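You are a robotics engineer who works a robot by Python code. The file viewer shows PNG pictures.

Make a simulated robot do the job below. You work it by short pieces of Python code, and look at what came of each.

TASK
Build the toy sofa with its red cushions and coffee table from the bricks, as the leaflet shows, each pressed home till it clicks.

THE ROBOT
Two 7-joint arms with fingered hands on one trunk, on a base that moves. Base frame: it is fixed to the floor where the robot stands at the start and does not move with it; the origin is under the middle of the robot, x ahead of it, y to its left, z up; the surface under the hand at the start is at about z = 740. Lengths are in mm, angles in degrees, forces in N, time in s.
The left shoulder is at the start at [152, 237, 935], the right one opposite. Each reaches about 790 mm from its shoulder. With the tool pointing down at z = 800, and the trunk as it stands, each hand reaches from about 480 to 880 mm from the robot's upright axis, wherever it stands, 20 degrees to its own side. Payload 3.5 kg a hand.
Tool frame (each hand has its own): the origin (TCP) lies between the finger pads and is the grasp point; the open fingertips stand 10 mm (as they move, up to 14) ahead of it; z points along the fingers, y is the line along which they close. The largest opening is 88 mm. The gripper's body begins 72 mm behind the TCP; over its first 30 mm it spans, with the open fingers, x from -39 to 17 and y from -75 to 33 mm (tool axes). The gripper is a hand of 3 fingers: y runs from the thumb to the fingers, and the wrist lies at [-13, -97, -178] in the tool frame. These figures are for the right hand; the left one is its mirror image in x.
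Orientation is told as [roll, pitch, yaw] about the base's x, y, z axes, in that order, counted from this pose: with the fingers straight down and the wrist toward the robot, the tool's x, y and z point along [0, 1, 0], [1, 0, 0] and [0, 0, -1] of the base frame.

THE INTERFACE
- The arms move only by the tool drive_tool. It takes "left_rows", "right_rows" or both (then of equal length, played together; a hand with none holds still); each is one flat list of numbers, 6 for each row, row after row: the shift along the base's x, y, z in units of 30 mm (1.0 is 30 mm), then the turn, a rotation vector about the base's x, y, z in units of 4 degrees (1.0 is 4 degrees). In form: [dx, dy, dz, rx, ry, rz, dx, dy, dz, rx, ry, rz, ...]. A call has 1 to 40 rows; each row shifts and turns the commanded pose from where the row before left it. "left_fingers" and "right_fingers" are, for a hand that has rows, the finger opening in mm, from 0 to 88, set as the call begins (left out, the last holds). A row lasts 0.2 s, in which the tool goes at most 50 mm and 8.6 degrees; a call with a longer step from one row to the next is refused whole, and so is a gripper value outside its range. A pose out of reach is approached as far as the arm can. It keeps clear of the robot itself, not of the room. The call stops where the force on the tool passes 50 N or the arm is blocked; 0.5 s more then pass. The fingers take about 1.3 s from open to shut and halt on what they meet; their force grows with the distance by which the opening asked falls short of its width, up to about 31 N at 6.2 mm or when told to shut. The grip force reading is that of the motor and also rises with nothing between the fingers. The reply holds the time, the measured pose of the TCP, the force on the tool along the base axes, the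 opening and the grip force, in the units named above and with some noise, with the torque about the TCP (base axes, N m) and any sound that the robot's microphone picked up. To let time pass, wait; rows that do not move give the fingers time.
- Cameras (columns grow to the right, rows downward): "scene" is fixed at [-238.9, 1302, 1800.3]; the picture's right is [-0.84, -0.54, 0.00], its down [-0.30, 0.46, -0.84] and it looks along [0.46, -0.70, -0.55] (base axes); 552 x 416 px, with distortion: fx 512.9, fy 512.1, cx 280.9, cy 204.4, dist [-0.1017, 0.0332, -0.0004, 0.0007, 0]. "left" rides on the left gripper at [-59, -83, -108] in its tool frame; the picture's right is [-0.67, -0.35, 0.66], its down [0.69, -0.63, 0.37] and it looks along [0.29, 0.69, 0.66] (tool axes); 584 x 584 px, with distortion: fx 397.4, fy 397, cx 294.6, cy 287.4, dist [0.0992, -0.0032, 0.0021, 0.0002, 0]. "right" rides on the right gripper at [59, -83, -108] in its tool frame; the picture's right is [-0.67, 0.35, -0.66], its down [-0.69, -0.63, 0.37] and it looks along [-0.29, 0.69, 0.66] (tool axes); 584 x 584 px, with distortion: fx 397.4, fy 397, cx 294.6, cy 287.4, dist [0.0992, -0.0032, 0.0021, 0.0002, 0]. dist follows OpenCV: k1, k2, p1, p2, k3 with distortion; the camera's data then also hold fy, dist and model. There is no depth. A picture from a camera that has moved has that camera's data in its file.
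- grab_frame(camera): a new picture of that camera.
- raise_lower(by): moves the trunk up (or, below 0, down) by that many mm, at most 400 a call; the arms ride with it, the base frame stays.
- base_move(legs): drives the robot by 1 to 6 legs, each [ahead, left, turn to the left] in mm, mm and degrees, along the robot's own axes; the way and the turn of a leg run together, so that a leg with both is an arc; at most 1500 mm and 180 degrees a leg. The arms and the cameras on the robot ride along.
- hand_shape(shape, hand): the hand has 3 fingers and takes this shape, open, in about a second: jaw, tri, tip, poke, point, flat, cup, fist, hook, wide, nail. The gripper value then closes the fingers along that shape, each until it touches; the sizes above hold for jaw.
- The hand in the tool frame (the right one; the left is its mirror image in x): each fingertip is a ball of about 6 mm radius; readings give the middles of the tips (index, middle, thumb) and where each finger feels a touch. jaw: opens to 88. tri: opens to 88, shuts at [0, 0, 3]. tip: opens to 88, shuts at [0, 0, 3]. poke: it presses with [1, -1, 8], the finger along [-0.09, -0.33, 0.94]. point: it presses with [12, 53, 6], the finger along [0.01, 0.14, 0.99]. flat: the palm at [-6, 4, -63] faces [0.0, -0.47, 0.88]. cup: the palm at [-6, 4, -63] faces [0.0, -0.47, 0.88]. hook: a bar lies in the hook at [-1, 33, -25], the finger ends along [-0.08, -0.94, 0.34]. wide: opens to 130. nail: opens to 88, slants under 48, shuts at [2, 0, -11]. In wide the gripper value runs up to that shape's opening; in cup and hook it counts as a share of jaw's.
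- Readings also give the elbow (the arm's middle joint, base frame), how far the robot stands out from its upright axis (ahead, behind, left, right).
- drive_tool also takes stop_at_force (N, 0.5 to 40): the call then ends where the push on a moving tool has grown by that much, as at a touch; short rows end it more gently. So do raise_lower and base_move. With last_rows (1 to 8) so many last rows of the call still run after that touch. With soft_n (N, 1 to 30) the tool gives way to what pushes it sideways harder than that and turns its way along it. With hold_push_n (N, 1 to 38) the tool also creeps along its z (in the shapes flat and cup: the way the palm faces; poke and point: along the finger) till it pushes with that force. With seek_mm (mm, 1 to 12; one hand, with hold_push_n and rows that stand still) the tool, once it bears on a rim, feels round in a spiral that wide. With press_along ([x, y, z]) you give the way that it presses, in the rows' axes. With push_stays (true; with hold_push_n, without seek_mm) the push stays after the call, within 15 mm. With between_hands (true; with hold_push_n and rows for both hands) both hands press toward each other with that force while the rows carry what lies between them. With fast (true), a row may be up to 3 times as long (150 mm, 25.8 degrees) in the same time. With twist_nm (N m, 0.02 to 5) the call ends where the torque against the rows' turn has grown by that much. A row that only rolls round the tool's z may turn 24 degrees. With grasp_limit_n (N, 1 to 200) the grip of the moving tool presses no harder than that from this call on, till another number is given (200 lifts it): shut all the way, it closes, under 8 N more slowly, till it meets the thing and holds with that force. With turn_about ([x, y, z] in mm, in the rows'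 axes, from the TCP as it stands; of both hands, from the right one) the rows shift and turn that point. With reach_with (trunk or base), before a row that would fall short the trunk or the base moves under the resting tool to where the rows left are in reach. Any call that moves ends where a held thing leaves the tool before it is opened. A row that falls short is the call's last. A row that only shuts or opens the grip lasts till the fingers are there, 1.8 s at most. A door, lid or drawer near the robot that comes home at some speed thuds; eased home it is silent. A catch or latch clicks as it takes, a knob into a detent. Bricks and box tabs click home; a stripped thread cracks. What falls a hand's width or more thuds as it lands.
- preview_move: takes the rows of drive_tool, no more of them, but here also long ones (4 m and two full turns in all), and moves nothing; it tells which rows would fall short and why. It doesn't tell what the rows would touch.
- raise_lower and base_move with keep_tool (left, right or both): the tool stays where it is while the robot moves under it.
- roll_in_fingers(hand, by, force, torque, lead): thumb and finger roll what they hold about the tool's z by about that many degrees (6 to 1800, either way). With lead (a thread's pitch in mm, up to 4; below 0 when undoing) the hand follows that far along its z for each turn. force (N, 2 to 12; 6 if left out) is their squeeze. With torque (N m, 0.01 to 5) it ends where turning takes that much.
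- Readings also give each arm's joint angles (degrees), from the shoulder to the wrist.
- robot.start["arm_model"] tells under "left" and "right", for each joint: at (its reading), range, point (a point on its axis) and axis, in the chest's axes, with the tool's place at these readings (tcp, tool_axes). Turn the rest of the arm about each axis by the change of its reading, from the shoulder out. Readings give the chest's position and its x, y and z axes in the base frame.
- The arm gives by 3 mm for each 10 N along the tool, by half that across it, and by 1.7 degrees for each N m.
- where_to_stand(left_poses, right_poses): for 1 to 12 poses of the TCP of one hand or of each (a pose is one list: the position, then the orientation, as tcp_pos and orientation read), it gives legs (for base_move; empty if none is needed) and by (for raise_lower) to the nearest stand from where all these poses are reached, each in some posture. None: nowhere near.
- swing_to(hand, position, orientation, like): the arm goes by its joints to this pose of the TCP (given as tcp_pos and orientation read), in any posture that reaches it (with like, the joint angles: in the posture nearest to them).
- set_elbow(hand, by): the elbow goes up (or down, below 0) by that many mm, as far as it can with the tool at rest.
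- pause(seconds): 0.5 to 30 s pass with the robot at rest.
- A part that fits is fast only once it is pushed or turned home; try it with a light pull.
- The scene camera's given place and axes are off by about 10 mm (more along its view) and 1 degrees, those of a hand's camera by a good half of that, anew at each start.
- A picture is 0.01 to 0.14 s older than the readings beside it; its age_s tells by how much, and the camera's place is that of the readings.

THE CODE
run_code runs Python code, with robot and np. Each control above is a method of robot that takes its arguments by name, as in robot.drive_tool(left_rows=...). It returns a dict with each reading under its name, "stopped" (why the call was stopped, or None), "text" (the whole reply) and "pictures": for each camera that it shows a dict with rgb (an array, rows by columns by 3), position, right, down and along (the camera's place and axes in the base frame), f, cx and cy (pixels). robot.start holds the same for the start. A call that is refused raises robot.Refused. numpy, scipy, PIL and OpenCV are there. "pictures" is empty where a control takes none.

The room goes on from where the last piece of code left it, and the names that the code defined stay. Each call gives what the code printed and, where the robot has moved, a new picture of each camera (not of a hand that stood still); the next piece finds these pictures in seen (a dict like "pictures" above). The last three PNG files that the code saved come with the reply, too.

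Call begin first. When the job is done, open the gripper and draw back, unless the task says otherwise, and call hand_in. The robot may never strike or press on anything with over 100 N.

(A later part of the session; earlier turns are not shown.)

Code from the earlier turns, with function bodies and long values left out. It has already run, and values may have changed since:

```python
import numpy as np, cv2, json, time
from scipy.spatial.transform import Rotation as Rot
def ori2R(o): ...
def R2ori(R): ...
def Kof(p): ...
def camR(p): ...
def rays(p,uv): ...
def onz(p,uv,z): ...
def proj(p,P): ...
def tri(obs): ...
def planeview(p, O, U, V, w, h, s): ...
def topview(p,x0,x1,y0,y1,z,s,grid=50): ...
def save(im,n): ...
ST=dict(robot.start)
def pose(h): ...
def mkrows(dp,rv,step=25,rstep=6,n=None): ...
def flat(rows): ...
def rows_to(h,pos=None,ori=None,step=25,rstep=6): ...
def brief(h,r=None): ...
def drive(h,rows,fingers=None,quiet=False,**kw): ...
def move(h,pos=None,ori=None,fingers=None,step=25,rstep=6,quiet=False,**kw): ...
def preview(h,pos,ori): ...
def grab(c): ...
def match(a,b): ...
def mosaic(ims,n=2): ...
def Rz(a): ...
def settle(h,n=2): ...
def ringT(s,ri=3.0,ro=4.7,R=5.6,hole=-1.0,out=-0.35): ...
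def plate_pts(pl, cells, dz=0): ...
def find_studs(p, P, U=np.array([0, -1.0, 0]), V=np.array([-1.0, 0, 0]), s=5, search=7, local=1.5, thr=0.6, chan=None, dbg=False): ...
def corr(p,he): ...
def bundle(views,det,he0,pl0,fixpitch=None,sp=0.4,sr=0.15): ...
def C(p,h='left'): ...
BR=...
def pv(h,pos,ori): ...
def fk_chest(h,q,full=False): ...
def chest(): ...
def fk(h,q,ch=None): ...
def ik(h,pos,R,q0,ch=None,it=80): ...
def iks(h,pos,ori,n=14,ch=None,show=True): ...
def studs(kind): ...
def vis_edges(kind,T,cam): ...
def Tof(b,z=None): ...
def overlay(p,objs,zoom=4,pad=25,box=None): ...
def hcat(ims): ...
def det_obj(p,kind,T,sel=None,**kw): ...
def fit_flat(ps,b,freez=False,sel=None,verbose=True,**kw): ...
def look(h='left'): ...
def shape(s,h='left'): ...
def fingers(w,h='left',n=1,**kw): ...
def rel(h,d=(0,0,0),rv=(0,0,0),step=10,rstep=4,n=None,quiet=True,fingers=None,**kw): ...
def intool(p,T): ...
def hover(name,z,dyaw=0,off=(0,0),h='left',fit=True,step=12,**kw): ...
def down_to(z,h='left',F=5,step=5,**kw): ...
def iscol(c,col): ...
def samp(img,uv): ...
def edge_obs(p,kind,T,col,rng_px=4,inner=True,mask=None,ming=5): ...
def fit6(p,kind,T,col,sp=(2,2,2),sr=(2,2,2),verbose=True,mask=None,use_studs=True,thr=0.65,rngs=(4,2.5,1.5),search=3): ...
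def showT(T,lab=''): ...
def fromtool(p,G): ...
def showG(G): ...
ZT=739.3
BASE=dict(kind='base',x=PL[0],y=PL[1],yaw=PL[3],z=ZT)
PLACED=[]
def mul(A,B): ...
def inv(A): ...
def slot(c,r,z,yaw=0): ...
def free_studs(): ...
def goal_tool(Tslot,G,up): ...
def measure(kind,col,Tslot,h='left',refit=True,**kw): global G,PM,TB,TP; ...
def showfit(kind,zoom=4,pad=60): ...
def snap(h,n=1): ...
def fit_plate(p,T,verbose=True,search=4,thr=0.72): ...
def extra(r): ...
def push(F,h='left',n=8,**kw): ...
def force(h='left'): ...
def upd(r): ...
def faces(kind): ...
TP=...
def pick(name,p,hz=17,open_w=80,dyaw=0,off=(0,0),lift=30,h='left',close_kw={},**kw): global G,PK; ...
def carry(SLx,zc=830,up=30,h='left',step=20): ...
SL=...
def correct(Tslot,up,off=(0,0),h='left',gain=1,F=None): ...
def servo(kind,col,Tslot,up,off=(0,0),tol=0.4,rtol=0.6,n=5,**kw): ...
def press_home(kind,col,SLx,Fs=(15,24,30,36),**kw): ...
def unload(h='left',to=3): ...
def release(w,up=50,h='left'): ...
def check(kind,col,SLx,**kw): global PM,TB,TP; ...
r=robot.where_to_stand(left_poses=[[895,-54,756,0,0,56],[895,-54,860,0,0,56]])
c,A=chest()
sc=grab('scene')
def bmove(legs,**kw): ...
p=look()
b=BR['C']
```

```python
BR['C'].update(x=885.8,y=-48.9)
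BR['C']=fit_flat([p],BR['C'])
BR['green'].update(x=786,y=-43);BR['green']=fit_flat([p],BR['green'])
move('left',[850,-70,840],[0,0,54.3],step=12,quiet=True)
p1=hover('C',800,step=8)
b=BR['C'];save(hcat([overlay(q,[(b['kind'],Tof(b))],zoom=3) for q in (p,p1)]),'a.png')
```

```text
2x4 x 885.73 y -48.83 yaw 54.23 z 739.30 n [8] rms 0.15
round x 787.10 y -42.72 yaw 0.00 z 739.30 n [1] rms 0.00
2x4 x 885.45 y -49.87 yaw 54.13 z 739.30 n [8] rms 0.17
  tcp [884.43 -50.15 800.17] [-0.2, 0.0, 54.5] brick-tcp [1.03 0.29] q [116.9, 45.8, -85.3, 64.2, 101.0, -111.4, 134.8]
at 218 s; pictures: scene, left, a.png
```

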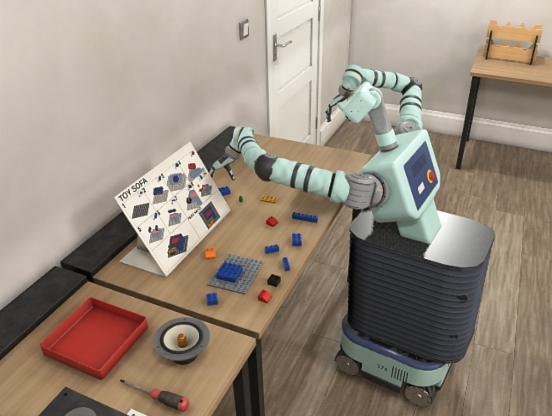

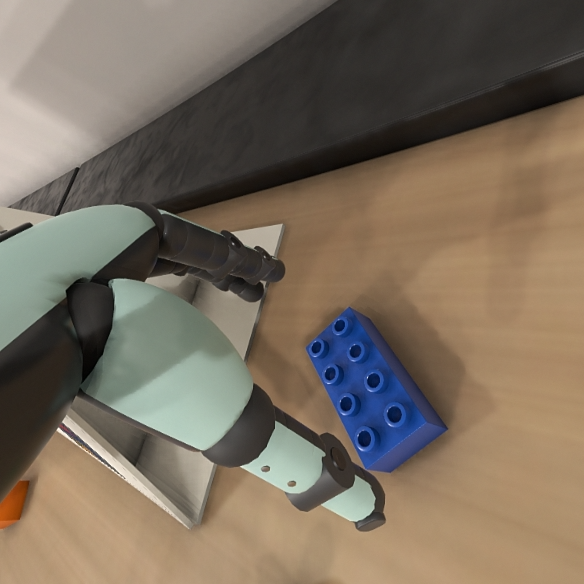

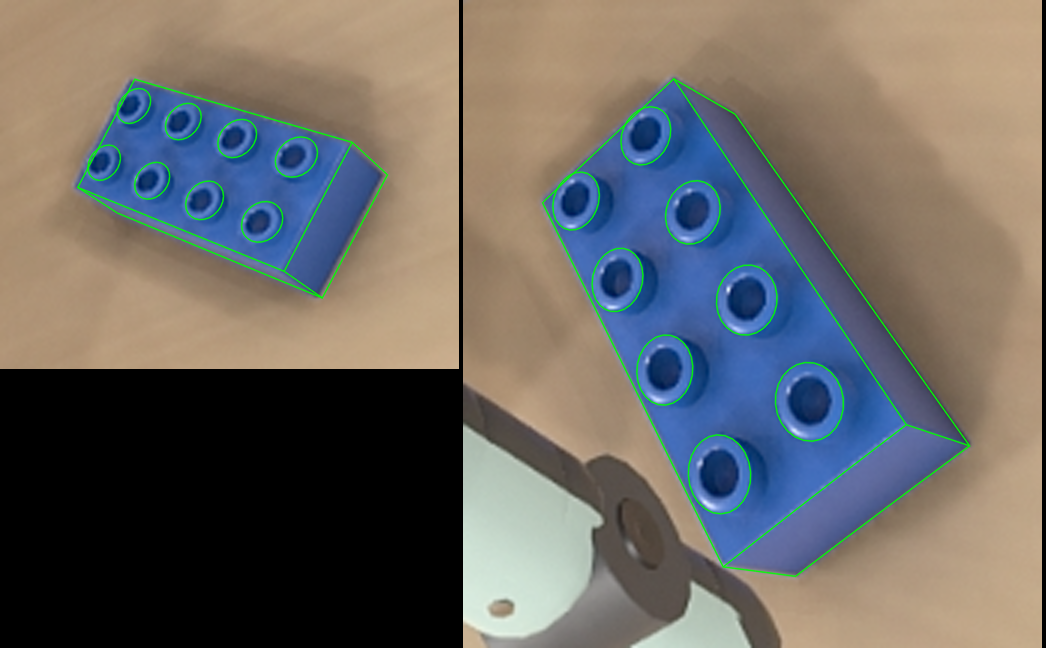

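```python
if pick('C',p1):
    move('left',[860,-65,845],None,step=12,quiet=True)
    move('left',[690,-30,850],[0,0,20],step=18)
    bmove([[-165,0,0],[0,260,0]])
    SL=slot(6.5,2.5,0);carry(SL,zc=850,up=40)
    E=measure('2x4','blue',SL)
    save(overlay(PM,[('2x4',TB)]+[(k,mul(TP,T)) for k,T in PLACED]+[('base',TP)],zoom=2.5),'a.png')
```

```text
left t 221.4 pos [885.1, -49.2, 754.6] ori [-0.1, 0.0, 54.0] F [-0.8, -0.6, 0.7] w 81.1 gf 0.1 stop: None
  w 53.3 gf 30.4 touch [[-7.3, 35.1, 0.0], [6.4, 34.2, 3.3], [-1.3, -28.4, 2.3]] F [-0.3, -0.5, 0.6]
 fit6 studs 7 rms 0.26 edges 158 med 0.11 dx [ 2.26 -0.02  1.14 -0.95 -0.66  1.12]
 in hand: pos [-0.92  2.92 15.74] axes z [  0.86  -0.76 -57.29] x [ 1.25 57.28 -0.74]
 fit6 studs 6 rms 0.26 edges 165 med 0.11 dx [ 0.17  0.34  0.01  0.51  0.12 -0.52]
 in hand: pos [-0.48  3.06 15.73] axes z [  0.36  -0.64 -57.3 ] x [ 0.73 57.29 -0.63]
left t 225.1 pos [886.1, -47.9, 784.8] ori [-0.1, 0.0, 54.0] F [0.5, 0.3, -0.3] w 52.4 gf 31.4 stop: None
left t 229.3 pos [688.5, -29.7, 849.6] ori [-0.1, 0.0, 20.2] F [0.3, 0.2, 0.7] w 52.5 gf 31.2 stop: None
None [-25.5, 8.4, -0.3] [526.4, 227.7, 850.7] [0.0, 0.1, 20.2] []
left t 235.6 pos [562.4, 292.1, 801.2] ori [0.6, 0.7, 11.3] F [-0.5, -1.5, 0.0] w 52.1 gf 30.8 stop: None
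[101.5, 90.9, -71.9, 121.8, 89.6, -85.8, 98.4]
 plate n 38 (out 0) rms 0.10 pos [543.86 320.87 739.11] rpy [ 0.08 -0.08 12.32]
 fit6 studs 6 rms 0.19 edges 163 med 0.09 dx [ 0.07 -0.01  0.19 -1.2   0.45  0.29]
 ERR in slot frame [-1.57 -1.41 40.35] rot [-0.91  0.6   0.09] | tcp [562.13 291.19 801.42] G [-0.73  3.05 15.54]
at 236 s; pictures: scene, right, left, a.png
```

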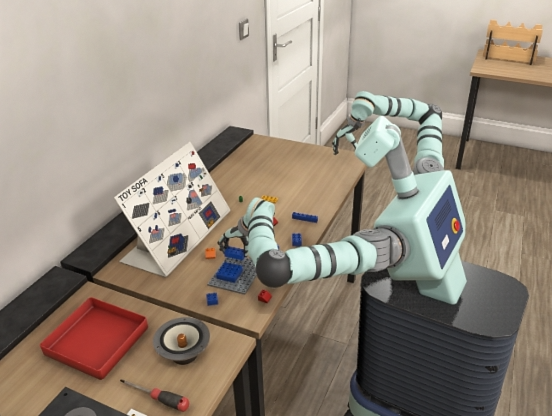

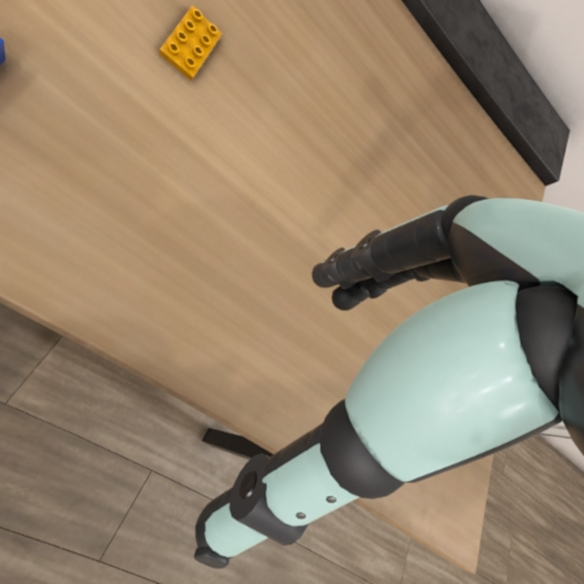

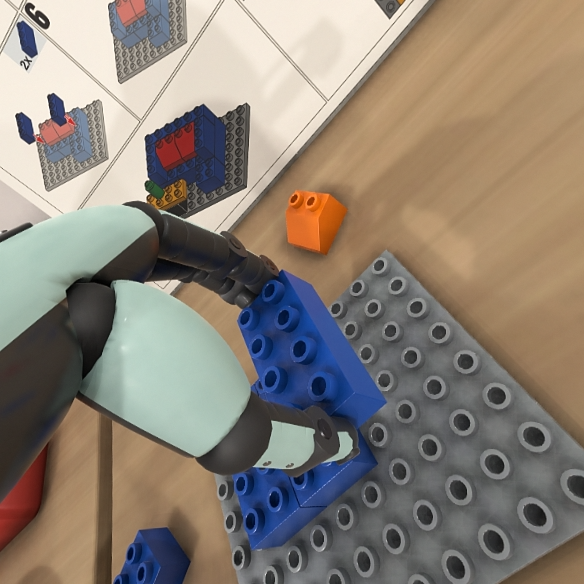

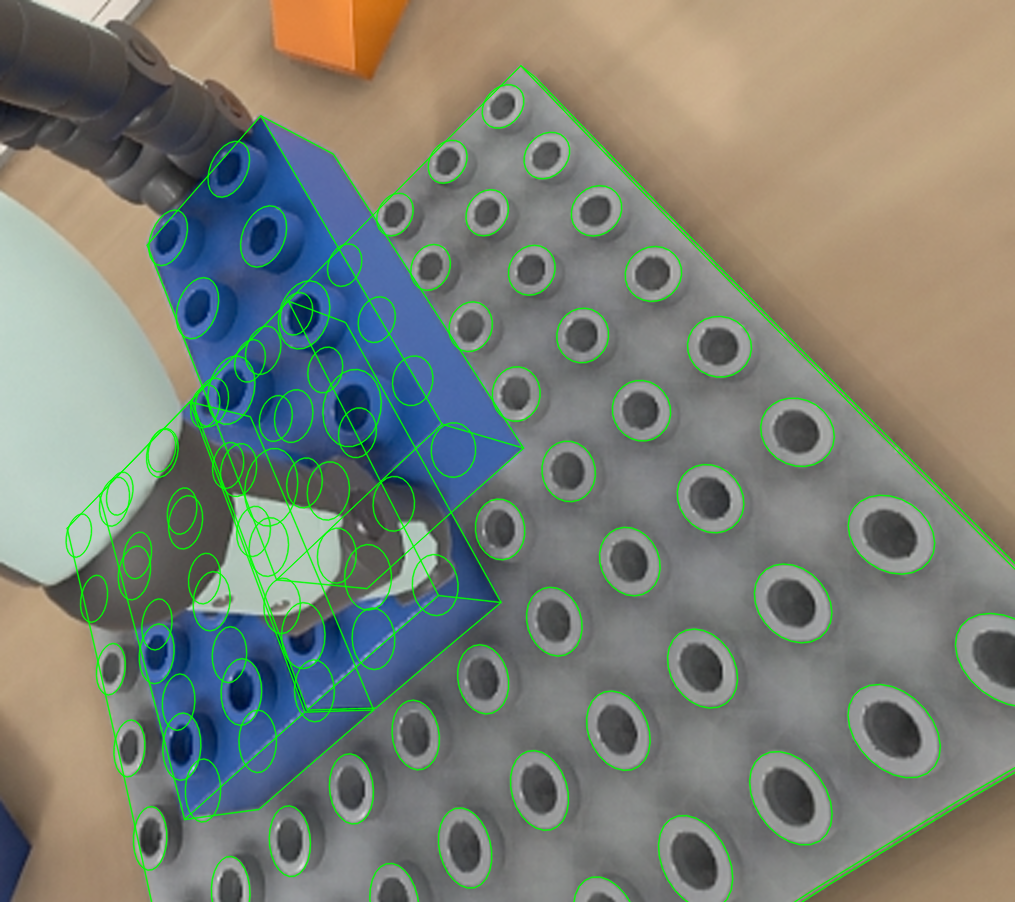

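```python
E=servo('2x4','blue',SL,24,(0,-2),tol=0.8,n=2)
E=servo('2x4','blue',SL,8,(0,-1.5),tol=0.8,n=1)
E=servo('2x4','blue',SL,6,(0,-0.1))
r=rel('left',(0,0,-6),step=1,stop_at_force=4,quiet=False)
E=measure('2x4','blue',SL)
if np.abs(E[1][:2]).max()<0.7 and press_home('2x4','blue',SL,(24,30,36)):
    release(76);PLACED.append(('2x4',SL));check('2x4','blue',SL)
```

```text
plate n 31 (out 0) rms 0.13 pos [545.03 320.13 739.73] rpy [ 0.02 -0.03 12.22]
 fit6 studs 6 rms 0.25 edges 167 med 0.12 dx [ 0.04  0.16  0.01  0.24  0.47 -1.17]
 ERR in slot frame [-0.16 -1.39 24.53] rot [ 0.18  0.42 -1.07] | tcp [564.64 290.37 786.21] G [-0.53  2.98 15.54]
 plate n 30 (out 2) rms 0.15 pos [544.24 319.97 738.8 ] rpy [-0.02 -0.06 12.23]
 fit6 studs 6 rms 0.21 edges 162 med 0.10 dx [-0.13 -1.23 -0.13 -0.5  -0.3   2.29]
 ERR in slot frame [ 0.3  -3.34 23.77] rot [-0.62 -0.46  2.23] | tcp [564.31 289.73 784.65] G [-1.86  2.91 15.64]
 plate n 31 (out 0) rms 0.19 pos [545.51 319.45 739.47] rpy [ 0.08 -0.1  12.26]
 fit6 studs 6 rms 0.21 edges 164 med 0.11 dx [ 0.05  0.33  0.03  0.15  0.01 -0.56]
 ERR in slot frame [-0.37 -1.14  8.61] rot [ 0.36  0.57 -0.62] | tcp [564.87 290.78 770.16] G [-1.49  2.95 15.62]
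 plate n 28 (out 0) rms 0.19 pos [545.2  319.84 738.38] rpy [ 0.01 -0.02 12.26]
 fit6 studs 6 rms 0.20 edges 163 med 0.11 dx [-0.    0.03  0.02  0.06  0.01 -0.02]
 ERR in slot frame [ 0.01 -0.05  5.56] rot [-0.03 -0.45 -0.13] | tcp [564.45 292.34 765.95] G [-1.45  2.95 15.6 ]
left t 243.0 pos [565.0, 292.9, 763.8] ori [1.7, -0.4, 10.6] F [-0.2, 0.8, -0.8] w 52.7 gf 31.0 stop: stopped in row 6 (left hand): the force on the tool changed by as much as was asked; the commanded pose now lies on the row's line, as far along as the tool got
 plate n 26 (out 2) rms 0.16 pos [547.34 322.45 738.79] rpy [ 0.02 -0.01 11.13]
 fit6 studs 6 rms 0.20 edges 169 med 0.13 dx [ 0.07  0.47  0.04 -0.12  0.26 -0.76]
 ERR in slot frame [-0.18  0.02  3.64] rot [-0.12 -0.16  0.17] | tcp [565.92 294.11 764.4 ] G [-1.    2.95 15.58]
left t 244.8 pos [564.4, 294.2, 760.5] ori [1.7, -1.1, 10.4] F [-0.8, 1.0, 23.8] w 52.2 gf 31.2 stop: None
    [] [[-8.2, 37.5, 6.0], [8.3, 35.0, 3.0], [0.6, -28.9, 2.5]] [-0.03, -0.06, -0.04]
 plate n 25 (out 1) rms 0.15 pos [546.28 321.12 739.57] rpy [ 0.05  0.   11.18]
 fit6 studs 7 rms 0.22 edges 162 med 0.09 dx [ 0.57  0.63  1.31  0.17  0.22 -0.05]
 ERR in slot frame [0.12 0.1  0.23] rot [-0.02 -0.65  0.04] | tcp [564.62 292.15 760.39] G [-0.29  3.47 14.29]
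left t 246.6 pos [564.2, 294.0, 760.4] ori [1.5, -1.1, 10.6] F [-2.4, 0.3, 29.8] w 52.2 gf 31.1 stop: None
    [] [[-8.0, 38.8, 5.3], [7.6, 34.5, 3.6], [1.5, -30.0, 3.9]] [-0.1, 0.02, 0.0]
 plate n 25 (out 1) rms 0.16 pos [546.3  321.16 739.61] rpy [ 0.04 -0.01 11.18]
 fit6 studs 7 rms 0.23 edges 162 med 0.08 dx [ 0.26  0.15  0.11  0.03  0.04 -0.04]
 ERR in slot frame [0.12 0.11 0.21] rot [ 0.   -0.61  0.05] | tcp [564.42 291.99 760.32] G [-0.13  3.72 14.19]
left t 248.4 pos [564.3, 294.0, 760.3] ori [1.5, -1.2, 10.6] F [-3.4, 0.5, 35.6] w 52.2 gf 30.6 stop: None
    [] [[-8.7, 38.7, 6.8], [8.3, 35.1, 3.0], [1.7, -30.4, 3.7]] [-0.08, 0.02, 0.02]
 plate n 25 (out 1) rms 0.15 pos [546.38 321.16 739.54] rpy [ 0.04  0.   11.19]
 fit6 studs 6 rms 0.20 edges 159 med 0.09 dx [-0.02  0.04  0.05  0.13  0.11 -0.03]
 ERR in slot frame [0.15 0.13 0.17] rot [ 0.05 -0.6   0.03] | tcp [564.56 291.99 760.14] G [-0.06  3.68 14.14]
at 248 s; pictures: scene, left
```

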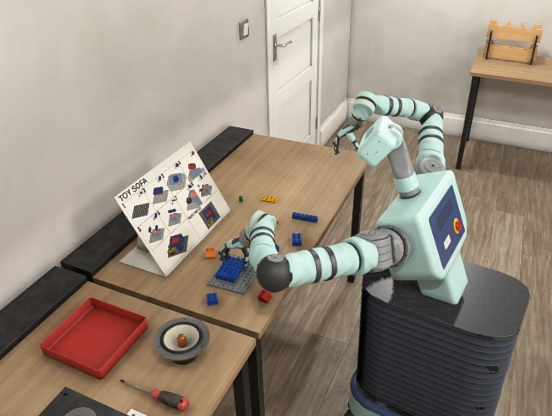

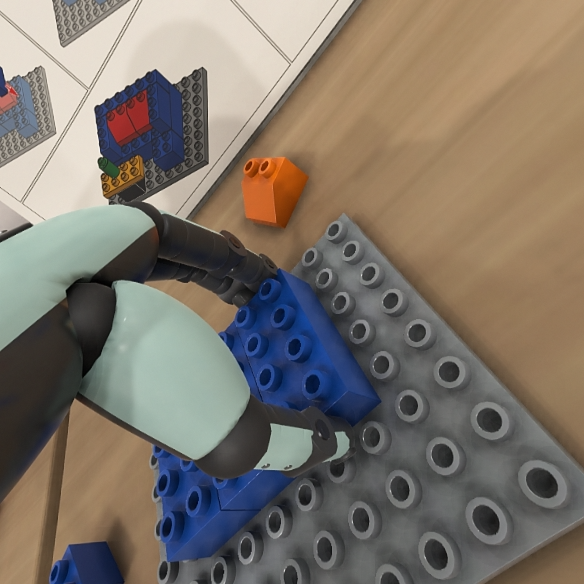

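```python
unload();fingers(74,n=3)
rel('left',(0,0,3.5),rv=(-1.5,0.8,0.5),step=2);settle('left')
E=check('2x4','blue',SL);G=intool(PM,TB);showG(G)
r=fingers(0,n=4);print(r['left_touch'],r['left_force'])
ok=press_home('2x4','blue',SL,(20,28,34))
if ok:
    release(76);PLACED.append(('2x4',SL));check('2x4','blue',SL)
```

```text
unloaded [-0.99 -1.55  4.39]
 plate n 27 (out 1) rms 0.15 pos [547.96 322.01 740.2 ] rpy [-0.01 -0.06 11.49]
 fit6 studs 7 rms 0.18 edges 169 med 0.09 dx [ 0.05  0.11  0.09 -0.12 -0.49  0.05]
 SEAT [0.15 0.09 0.09] [-0.12 -0.49  0.05]
 in hand: pos [-0.88  4.22 16.04] axes z [  0.26  -1.19 -57.29] x [ 0.39 57.29 -1.19]
[[-8.5, 31.4, 3.6], [6.7, 31.1, 2.9], [0.0, -30.9, 2.9]] [0.5, -0.3, 1.1]
left t 261.2 pos [564.7, 294.4, 760.7] ori [0.2, 0.3, 11.4] F [-0.2, 2.7, 18.7] w 49.0 gf 30.8 stop: None
    [] [[-7.8, 31.9, 4.0], [7.6, 32.1, 3.2], [-0.4, -31.8, 2.3]] [0.02, 0.09, 0.11]
 plate n 24 (out 1) rms 0.17 pos [543.58 321.37 739.26] rpy [ 0.04 -0.04 10.54]
 fit6 studs 7 rms 0.18 edges 159 med 0.09 dx [-3.69  0.6   1.56  0.12  0.37 -1.25]
 ERR in slot frame [0.14 0.11 0.07] rot [-0.   -0.45  0.02] | tcp [564.91 293.13 760.28] G [-0.27  0.42 14.56]
*** HEARD click at 263.0
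left t 263.0 pos [565.2, 294.7, 760.4] ori [0.0, -0.3, 11.4] F [-1.0, 3.5, 26.6] w 48.3 gf 31.2 stop: None heard=click
    ['heard: click'] [[-7.8, 33.4, 5.3], [6.8, 32.4, 2.5], [0.4, -32.1, 2.7]] [0.02, -0.14, 0.11]
 plate n 23 (out 0) rms 0.16 pos [543.78 321.47 739.68] rpy [-0.06 -0.02 10.5 ]
 fit6 studs 7 rms 0.22 edges 164 med 0.10 dx [-0.24  0.2   0.66  0.06  0.67 -0.06]
 ERR in slot frame [0.13 0.1  0.05] rot [-0.03 -0.41 -0.01] | tcp [565.33 293.09 760.07] G [-0.06  0.04 13.9 ]
  unloaded [1.07 0.08 3.39]
left t 271.7 pos [565.2, 295.1, 759.5] ori [0.2, 0.7, 11.2] F [0.2, 0.0, 1.0] w 76.1 gf 0.1 stop: None
left t 274.1 pos [564.0, 292.9, 809.3] ori [0.2, 0.8, 11.2] F [0.3, -0.4, 0.9] w 75.9 gf 0.1 stop: None
 plate n 41 (out 1) rms 0.13 pos [541.7  321.27 739.71] rpy [-0.02 -0.11 10.01]
 fit6 studs 8 rms 0.11 edges 196 med 0.10 dx [ 0.18  0.11 -0.22 -0.15 -0.36 -0.13]
 SEAT [ 0.25  0.08 -0.22] [-0.15 -0.36 -0.13]
at 275 s; pictures: scene, left
```

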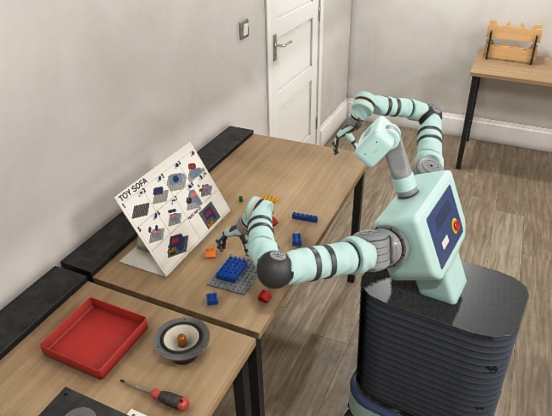

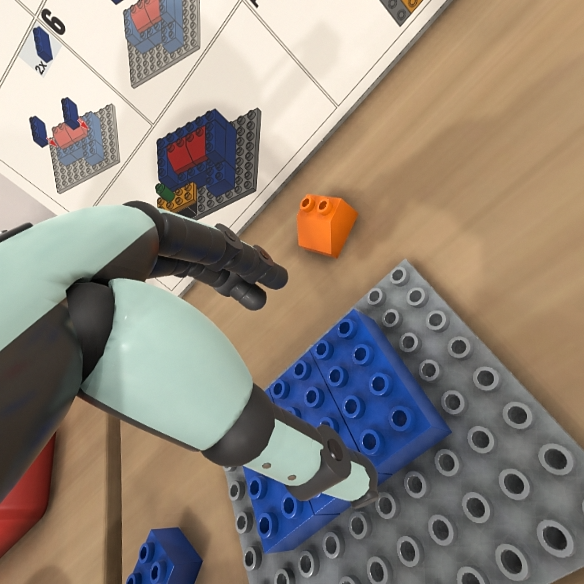

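```python
BR['blue'].update(yaw=-47)
b=BR['blue']
move('left',[555,330,850],None,step=15,quiet=True)
pv('left',[b['x'],b['y'],757],[0,0,-47])
fingers(60)
p=hover('blue',850,step=20)
p1=hover('blue',795)
b=BR['blue'];save(hcat([overlay(q,[(b['kind'],Tof(b))],zoom=3) for q in (p,p1)]),'a.png')
```

```text
left [531, 461, 757] [0, 0, -47] every row is in reach
2x2 x 531.83 y 461.32 yaw -46.18 z 739.30 n [4] rms 0.08
  tcp [530.29 460.61 850.54] [-0.2, -0.1, -47.0] brick-tcp [1.54 0.71] q [91.7, 110.3, -69.1, 89.1, 155.6, -74.0, -30.5]
2x2 x 531.81 y 460.98 yaw -46.16 z 739.30 n [4] rms 0.08
  tcp [530.94 460.84 794.47] [0.2, -0.1, -46.4] brick-tcp [0.87 0.14] q [85.8, 109.7, -72.4, 91.7, 154.2, -62.6, -39.0]
at 283 s; pictures: scene, left, a.png
```

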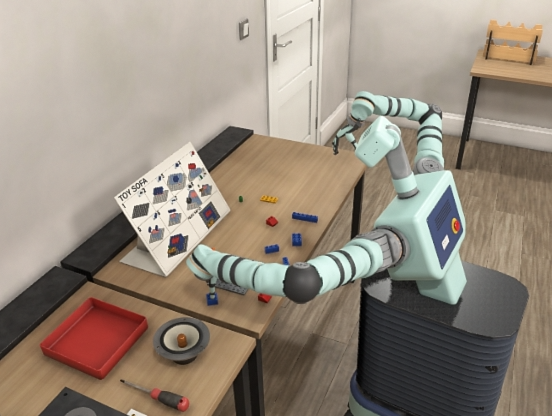

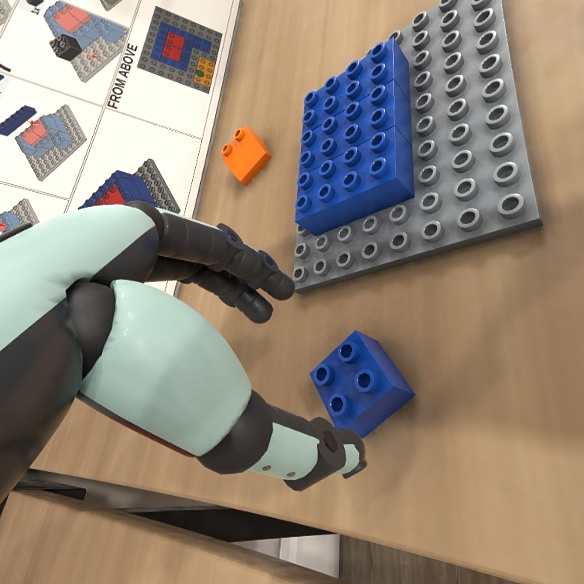

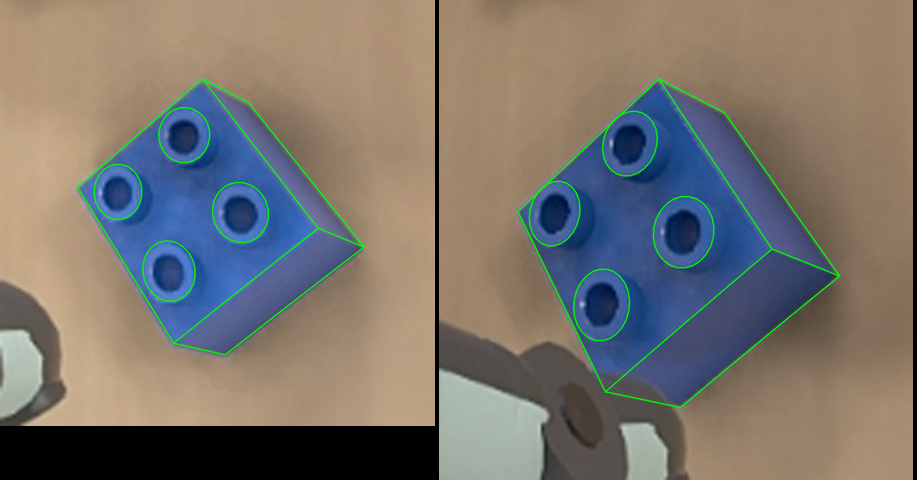

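```python
def showall(kind,zoom=2.5,box=None):
    im=overlay(PM,[(kind,TB)],zoom=zoom,box=box or [150,120,584,584]);box=box or [150,120,584,584]
    for s in proj(PM,free_studs()@TP[0].T+TP[1]):
        q=((s-box[:2]+.5)*zoom-.5).astype(int);cv2.circle(im,(int(q[0]),int(q[1])),2,(255,255,0),-1)
    return im
if pick('blue',p1,hz=18.5,open_w=50):
    SL=slot(6.5,5.5,0,-90);carry(SL,zc=830,up=36)
    E=measure('2x2','blue',SL)
    save(showall('2x2'),'a.png')
```

```text
left t 285.5 pos [532.2, 461.9, 757.0] ori [0.2, -0.1, -46.0] F [0.0, -0.2, -0.7] w 50.2 gf 0.0 stop: None
  w 21.1 gf 31.0 touch [[-9.7, 15.5, 2.8], [8.7, 14.7, 2.7], [0.2, -16.7, 2.8]] F [0.3, -0.4, 1.2]
 fit6 studs 3 rms 0.71 edges 103 med 0.16 dx [ 0.21  0.27  1.45  0.28  0.03 -0.15]
 in hand: pos [ 0.13 -0.63 18.07] axes z [ -0.09   0.05 -57.3 ] x [-0.4  57.3   0.05]
 fit6 studs 3 rms 0.72 edges 102 med 0.16 dx [-0.08 -0.05  0.08  0.32  0.1  -0.18]
 in hand: pos [ 0.15 -0.73 17.99] axes z [ -0.41   0.15 -57.3 ] x [-0.59 57.3   0.15]
left t 289.6 pos [533.6, 460.9, 787.5] ori [0.2, -0.1, -45.9] F [0.0, 0.5, -0.4] w 21.3 gf 30.7 stop: None
left t 294.4 pos [515.6, 283.6, 799.2] ori [-0.4, 0.1, -79.4] F [0.1, -0.5, 0.8] w 20.8 gf 31.1 stop: None
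[88.3, 94.4, -62.3, 105.0, 148.6, -72.9, -34.0]
 plate n 28 (out 0) rms 0.14 pos [541.99 322.06 739.2 ] rpy [-0.11 -0.15 10.03]
 fit6 studs 3 rms 0.62 edges 98 med 0.18 dx [-0.65 -0.59  0.    1.55  0.91  5.34]
 ERR in slot frame [ 0.29 -0.85 35.71] rot [1.41 1.32 5.39] | tcp [515.71 283.06 799.27] G [-0.13 -1.58 17.98]
at 295 s; pictures: scene, left, a.png
```

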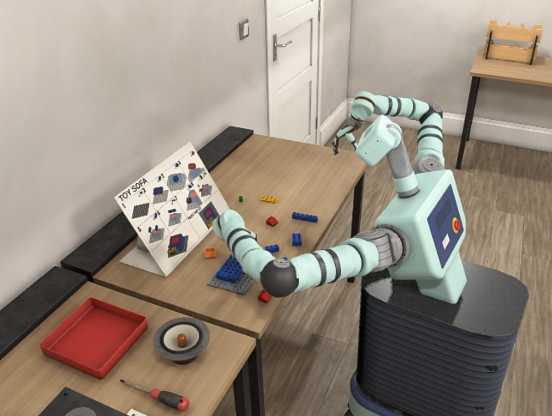

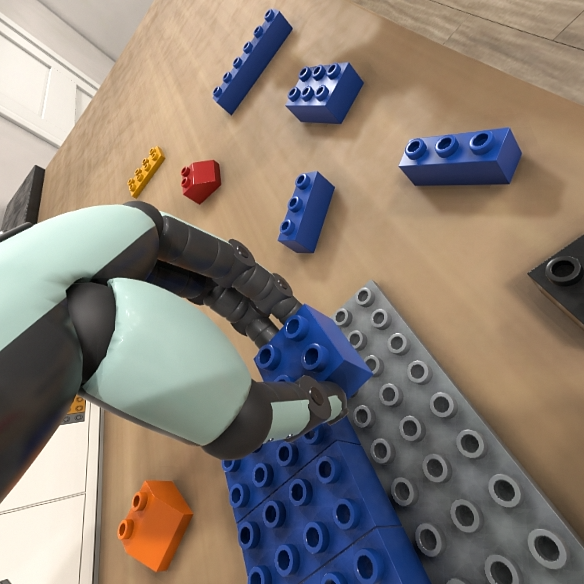

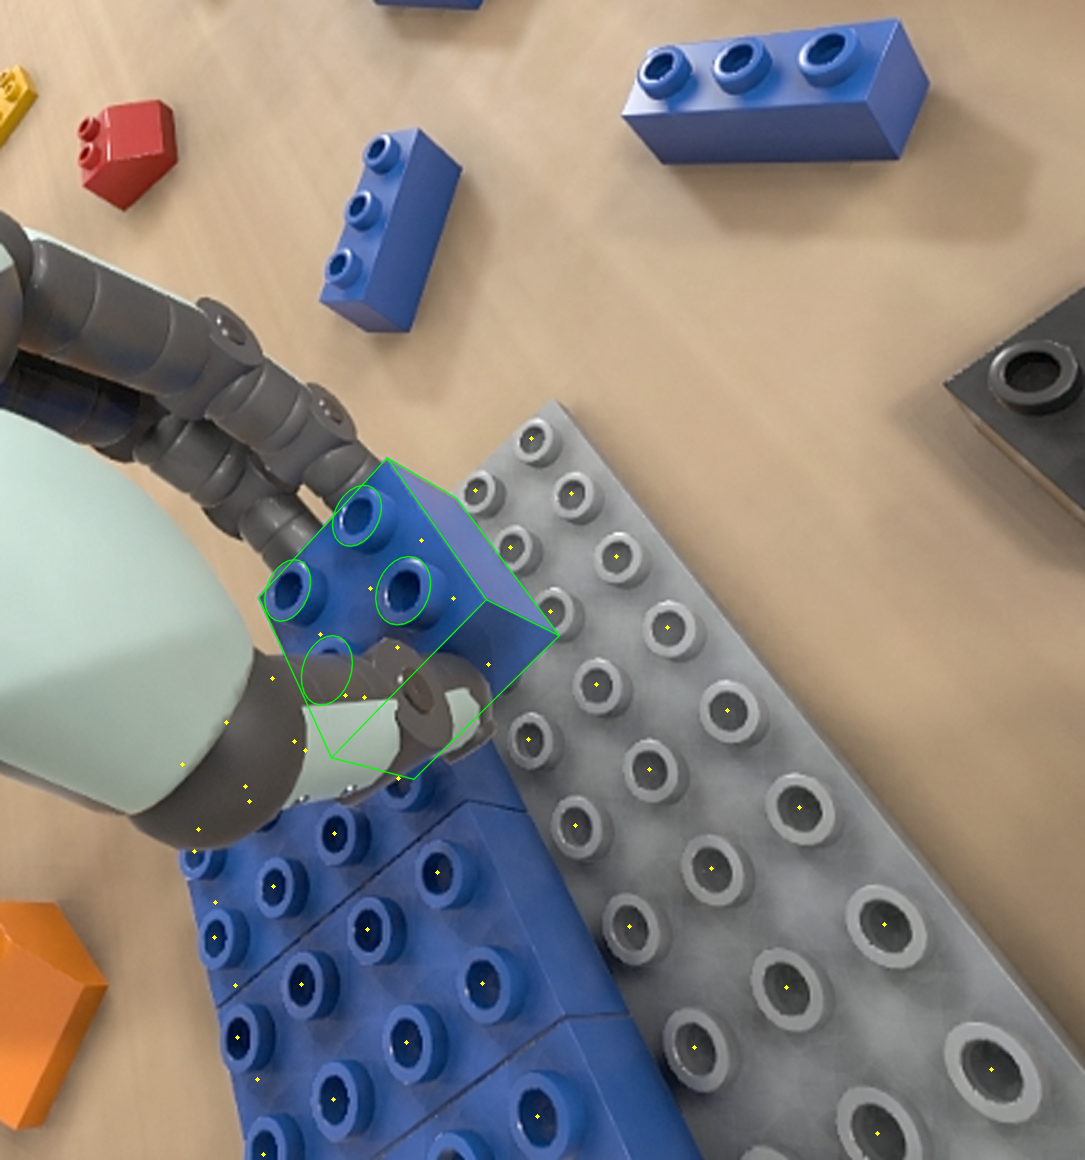

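```python
settle('left',5);print(ST['left_touch'],ST['left_fingertips'])
E=measure('2x2','blue',SL);E=measure('2x2','blue',SL)
def dbgfit(p,kind,T,col,zoom=8,pad=12):
    A=proj(p,np.vstack([faces(kind)[0],studs(kind)])@T[0].T+T[1]);box=[int(A[:,0].min()-pad),int(A[:,1].min()-pad),int(A[:,0].max()+pad),int(A[:,1].max()+pad)]
    im=overlay(p,[(kind,T)],zoom=zoom,box=box)
    Sx,px,ss=det_obj(p,kind,T,search=1,local=1.2,thr=0.6);E=edge_obs(p,kind,T,col,2)
    for s in list(px)+list(E[:,3:5]):
        q=((s-box[:2]+.5)*zoom-.5).astype(int);cv2.circle(im,(int(q[0]),int(q[1])),2,(255,0,0),-1)
    print(ss,px-proj(p,Sx@T[0].T+T[1]))
    return im
save(dbgfit(PM,'2x2',TB,'blue'),'a.png')
```

```text
[[-5.9, 15.3, 3.3], [8.5, 14.5, 2.9], [-1.6, -16.6, 2.3]] [[-6.0, 17.5, 2.8], [9.0, 16.3, 3.5], [-1.8, -20.1, 1.9]]
 plate n 28 (out 0) rms 0.14 pos [541.96 322.12 739.16] rpy [-0.12 -0.13 10.03]
 fit6 studs 3 rms 0.65 edges 107 med 0.15 dx [-0.08  0.29 -0.   -0.5  -0.07  1.34]
 ERR in slot frame [ 0.17 -0.63 35.74] rot [0.96 1.22 6.74] | tcp [515.72 283.17 799.27] G [ 0.05 -1.66 17.98]
 plate n 28 (out 0) rms 0.14 pos [541.96 322.12 739.16] rpy [-0.12 -0.13 10.03]
 fit6 studs 3 rms 0.65 edges 107 med 0.15 dx [ 0.   -0.   -0.01  0.   -0.04  0.01]
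 ERR in slot frame [ 0.19 -0.63 35.74] rot [0.96 1.18 6.75] | tcp [515.72 283.17 799.27] G [ 0.05 -1.64 17.98]
[0.76 0.75 0.74] [[ 0.75 -0.43]
 [ 1.01 -0.33]
 [ 0.6  -0.55]]
at 296 s; pictures: scene, a.png
```

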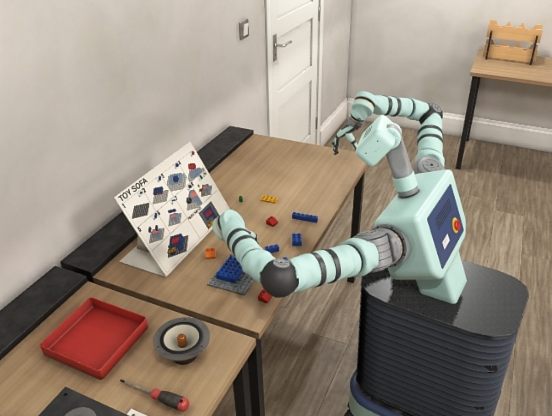

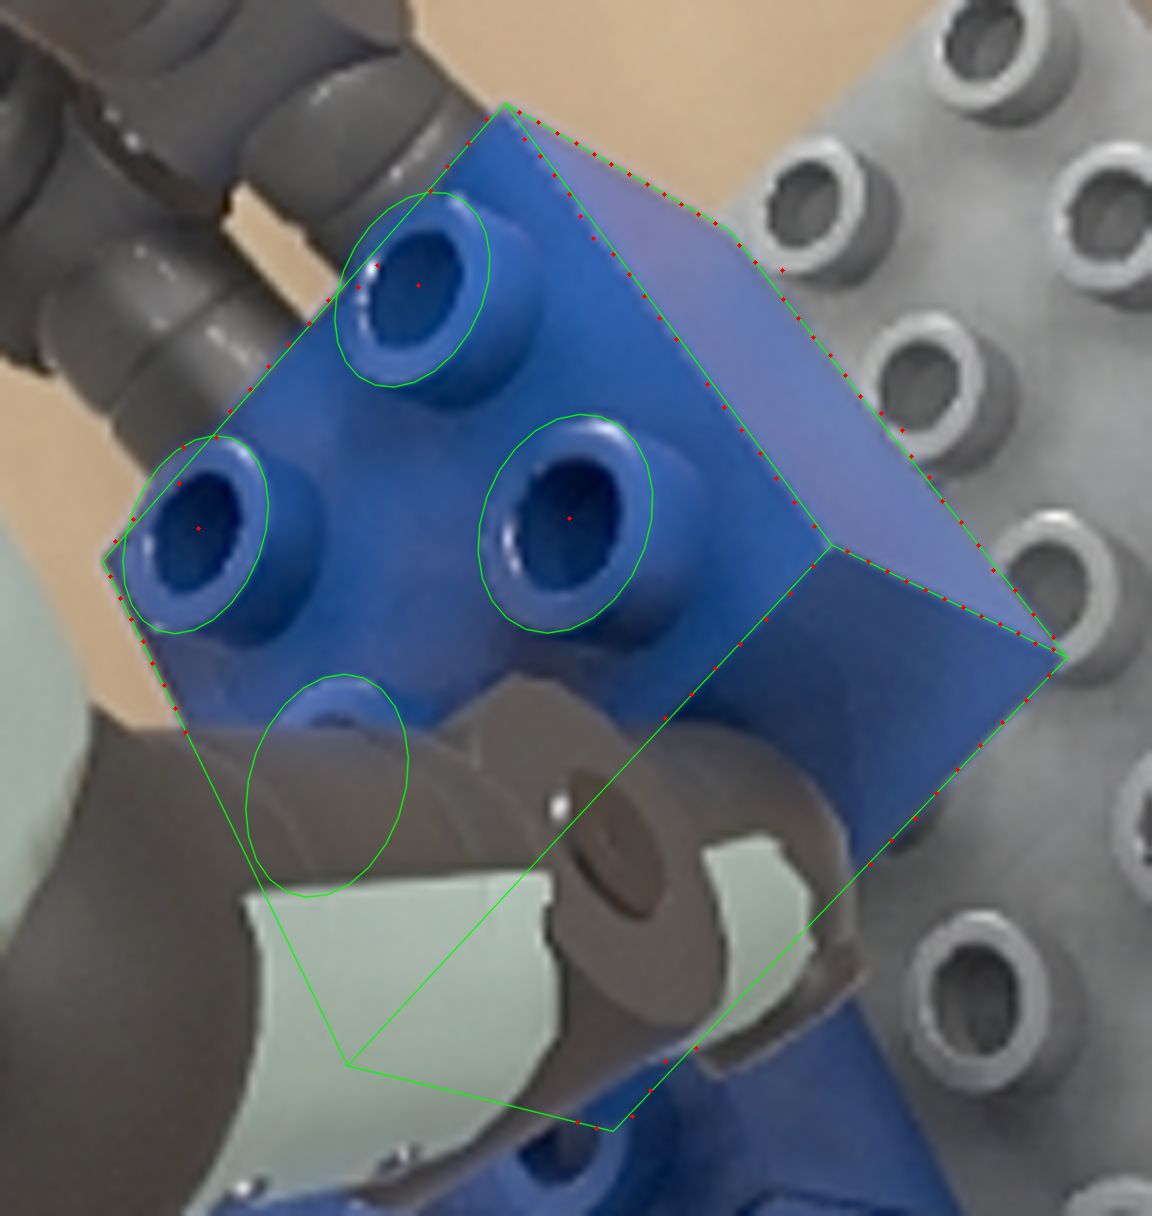

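```python
for i in range(4):
    settle('left',5);p=look();TB=fit6(p,'2x2',fromtool(p,G),'blue',verbose=False);G=intool(p,TB);showG(G);print(ST['left_touch'],ST['left_grip_width'])
```

```text
in hand: pos [ 2.07 -1.31 17.87] axes z [ -0.88   1.33 -57.28] x [-1.61 57.26  1.36]
[[-6.3, 14.8, 2.8], [8.5, 14.2, 2.7], [1.9, -17.5, 2.0]] 20.6
 in hand: pos [ 2.14 -1.24 17.95] axes z [ -0.71   1.29 -57.28] x [-1.78 57.26  1.31]
[[-6.5, 13.8, 3.1], [8.8, 15.0, 2.8], [2.1, -17.6, 1.9]] 21.1
 in hand: pos [ 2.27 -1.27 17.96] axes z [ -1.14   1.14 -57.28] x [-0.61 57.29  1.15]
[[-5.5, 14.1, 2.9], [10.3, 14.8, 2.5], [1.9, -16.8, 1.8]] 21.2
 in hand: pos [ 1.26 -1.42 18.13] axes z [ -0.98   0.91 -57.28] x [ 2.37 57.24  0.87]
[[-6.0, 14.7, 2.7], [10.2, 14.2, 3.5], [0.6, -16.8, 1.5]] 21.1
at 300 s; pictures: scene
```

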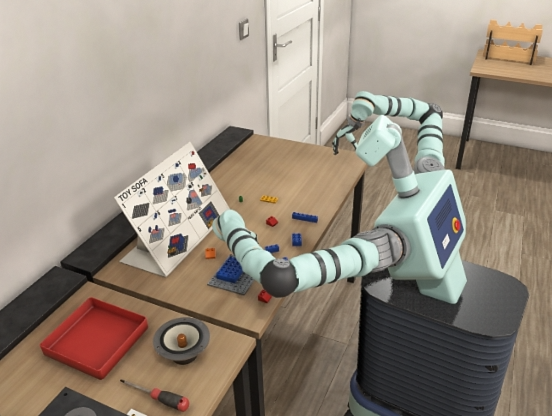

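```python
def watch(kind,col,n=5,rows=3,**kw):
    global G,TB
    for i in range(n):
        settle('left',rows);p=look();TB=fit6(p,kind,fromtool(p,G),col,verbose=False,**kw);G=intool(p,TB)
        print(G[1],'tilt',G[0][:2,2]*57.3,'yaw %.2f'%np.degrees(np.arctan2(G[0][0,0],G[0][1,0])),ST['left_grip_width'],ST['left_gripper_force'],ST.get('left_touch'))
fingers(0,n=3,grasp_limit_n=15)
watch('2x2','blue',7)
```

```text
[ 0.67 -1.91 18.09] tilt [-0.07  0.53] yaw -1.57 23.0 14.8 [[-6.7, 13.5, 2.4], [7.0, 14.2, 2.9], [1.6, -18.2, 3.6]]
[ 0.45 -1.76 18.18] tilt [-0.08  0.15] yaw -1.08 22.6 14.7 [[-7.4, 14.5, 3.5], [6.7, 13.8, 2.8], [0.5, -18.0, 2.7]]
[-0.18 -1.86 18.29] tilt [-0.16  0.17] yaw 1.62 23.2 14.7 [[-7.3, 13.9, 3.6], [8.1, 14.8, 2.9], [-0.5, -17.9, 2.8]]
[-0.18 -1.69 18.25] tilt [-0.25  0.46] yaw 1.73 23.5 15.4 [[-7.5, 14.0, 3.0], [6.5, 13.8, 3.5], [-1.3, -18.3, 2.7]]
[-0.09 -1.78 18.25] tilt [-0.02  0.52] yaw 0.58 22.7 15.3 [[-7.1, 14.5, 3.2], [7.0, 13.9, 2.7], [-0.1, -18.0, 3.0]]
[-0.07 -1.75 18.31] tilt [0.04 0.49] yaw 0.61 22.7 14.8 [[-6.7, 13.4, 3.5], [7.1, 14.1, 2.2], [-1.3, -17.8, 2.9]]
[-0.08 -1.77 18.29] tilt [0.05 0.51] yaw 0.60 22.7 15.6 [[-6.1, 14.5, 3.4], [7.3, 14.0, 3.5], [-1.2, -18.2, 2.2]]
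at 307 s; pictures: scene
```

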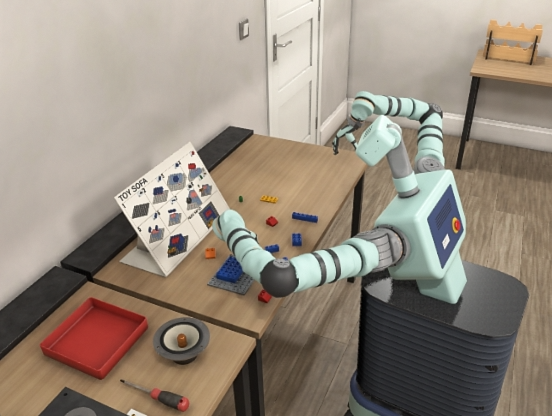

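```python
E=measure('2x2','blue',SL)
E=servo('2x2','blue',SL,26,(0,-2.5),tol=0.8,rtol=1.2,n=2)
E=servo('2x2','blue',SL,8,(0,-1.5),tol=0.8,n=1)
E=servo('2x2','blue',SL,6,(0,-0.1),rtol=1.0)
r=rel('left',(0,0,-6),step=1,stop_at_force=3,quiet=False)
E=measure('2x2','blue',SL)
if np.abs(E[1][:2]).max()<0.7 and press_home('2x2','blue',SL,(12,17)):
    release(44);PLACED.append(('2x2',SL));check('2x2','blue',SL)
```

```text
plate n 28 (out 0) rms 0.14 pos [541.94 322.13 739.16] rpy [-0.09 -0.13 10.04]
 fit6 studs 3 rms 0.78 edges 105 med 0.16 dx [-0.02 -0.02  0.03  0.06 -0.   -0.02]
 ERR in slot frame [ 0.04 -0.77 35.47] rot [-0.53  0.74  1.21] | tcp [515.72 283.16 799.27] G [-0.09 -1.79 18.26]
 plate n 24 (out 0) rms 0.18 pos [541.98 321.93 739.84] rpy [-0.05 -0.12  9.95]
 fit6 studs 3 rms 0.82 edges 105 med 0.16 dx [ 0.02  0.01 -0.02 -0.1  -0.08  0.01]
 ERR in slot frame [ 0.17 -1.94 26.03] rot [ 0.07  0.11 -0.17] | tcp [514.31 282.78 790.51] G [-0.1  -1.75 18.27]
 plate n 19 (out 1) rms 0.16 pos [543.26 322.28 740.02] rpy [-0.08 -0.14  9.97]
 fit6 studs 3 rms 0.79 edges 105 med 0.14 dx [-0.14 -0.07  0.2   0.02  0.19  0.05]
 ERR in slot frame [-0.69 -1.43  8.28] rot [ 0.08  0.24 -0.12] | tcp [516.07 283.92 772.76] G [-0.16 -1.93 18.08]
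 plate n 20 (out 1) rms 0.17 pos [541.52 322.23 739.13] rpy [-0.14 -0.05  9.94]
 fit6 studs 3 rms 0.76 edges 102 med 0.15 dx [ 0.09  0.04 -0.11  0.02 -0.06 -0.06]
 ERR in slot frame [ 0.22 -0.17  6.08] rot [ 0.21 -0.23 -0.18] | tcp [515.64 283.45 769.87] G [-0.12 -1.83 18.19]
left t 312.1 pos [516.7, 282.6, 767.9] ori [0.4, -0.9, -80.7] F [-0.5, 1.1, 0.8] w 24.2 gf 15.0 stop: stopped in row 6 (left hand): the force on the tool changed by as much as was asked; the commanded pose now lies on the row's line, as far along as the tool got
 plate n 21 (out 0) rms 0.21 pos [542.36 322.01 740.68] rpy [-0.17 -0.16  9.99]
 fit6 studs 3 rms 0.81 edges 100 med 0.17 dx [0.03 0.02 0.36 0.09 0.31 0.17]
 ERR in slot frame [-0.32 -0.03  3.54] rot [ 0.3   0.12 -0.03] | tcp [516.47 283.73 768.47] G [-0.08 -1.86 17.83]
*** HEARD click at 313.8
left t 313.8 pos [515.4, 281.9, 762.7] ori [0.0, -1.3, -80.4] F [0.7, 0.6, 11.1] w 24.7 gf 15.2 stop: None heard=click
    ['heard: click'] [[-8.3, 14.1, 2.5], [7.1, 13.7, 3.0], [0.1, -16.9, 1.6]] [0.03, 0.0, 0.02]
 plate n 18 (out 1) rms 0.15 pos [542.2  320.74 739.68] rpy [-0.13 -0.11 10.05]
 fit6 studs 3 rms 0.72 edges 100 med 0.14 dx [ 0.15  0.14  1.01 -0.52  0.79 -0.24]
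 ERR in slot frame [-0.37 -0.02  0.18] rot [-0.6   0.56 -0.06] | tcp [516.46 282.56 763.12] G [-0.05 -1.85 16.81]
  unloaded [0.35 0.3  4.22]
left t 318.6 pos [517.2, 284.1, 761.5] ori [0.0, -1.3, -80.6] F [-0.3, -1.0, -0.3] w 42.0 gf 0.2 stop: None
left t 321.1 pos [516.2, 282.8, 811.5] ori [0.0, -1.1, -80.7] F [0.1, 1.0, 0.2] w 42.0 gf 0.1 stop: None
 plate n 30 (out 0) rms 0.14 pos [541.08 322.34 740.76] rpy [-0.12 -0.18  9.94]
 fit6 studs 4 rms 0.06 edges 132 med 0.10 dx [-0.09  0.04  0.    0.04  0.29 -0.21]
 SEAT [-0.15  0.05  0.  ] [ 0.04  0.29 -0.21]
at 322 s; pictures: scene, left
```

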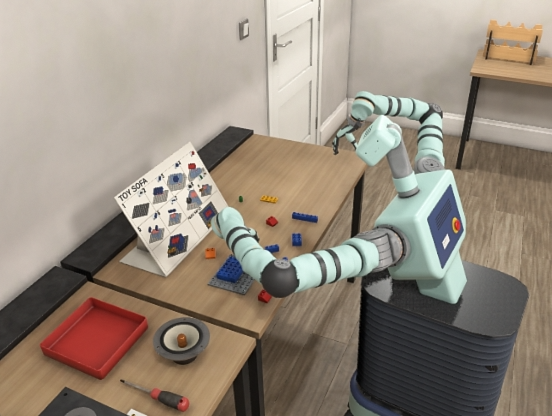

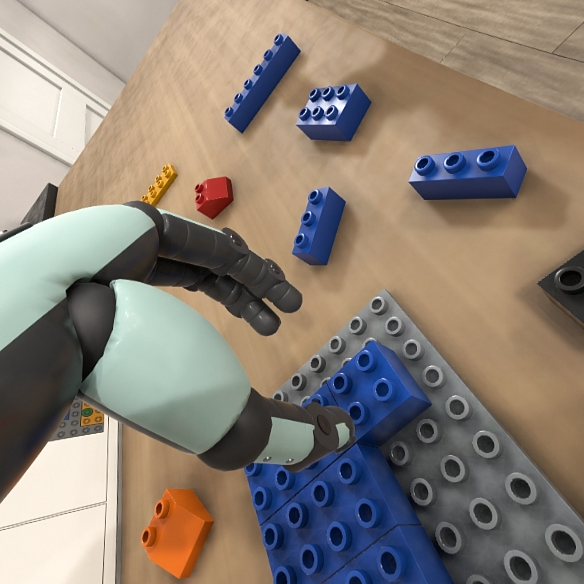

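```python
b=BR['red2']
move('left',[500,300,850],None,step=15,quiet=True)
pv('left',[b['x']+6,b['y'],757],[0,0,-85])
fingers(60,grasp_limit_n=15)
p=hover('red2',850,dyaw=-90,off=(6,0),step=15)
p1=hover('red2',795,dyaw=-90,off=(6,0))
b=BR['red2'];save(hcat([overlay(q,[(b['kind'],Tof(b))],zoom=5) for q in (p,p1)]),'a.png')
```

```text
left [410, 367.5, 757] [0, 0, -85] every row is in reach
slope x 404.85 y 367.42 yaw 7.22 z 739.30 n [2] rms 0.07
  tcp [410.23 366.6  851.66] [0.2, 0.1, -84.8] brick-tcp [-5.39  0.82] q [122.2, 120.4, -95.0, 114.9, 165.0, -88.6, -44.6]
slope x 404.86 y 368.30 yaw 7.14 z 739.30 n [2] rms 0.03
  tcp [410.36 367.52 796.56] [-0.1, -0.1, -83.2] brick-tcp [-5.51  0.78] q [117.1, 119.8, -100.7, 117.0, 159.0, -76.7, -53.7]
at 328 s; pictures: scene, left, a.png
```

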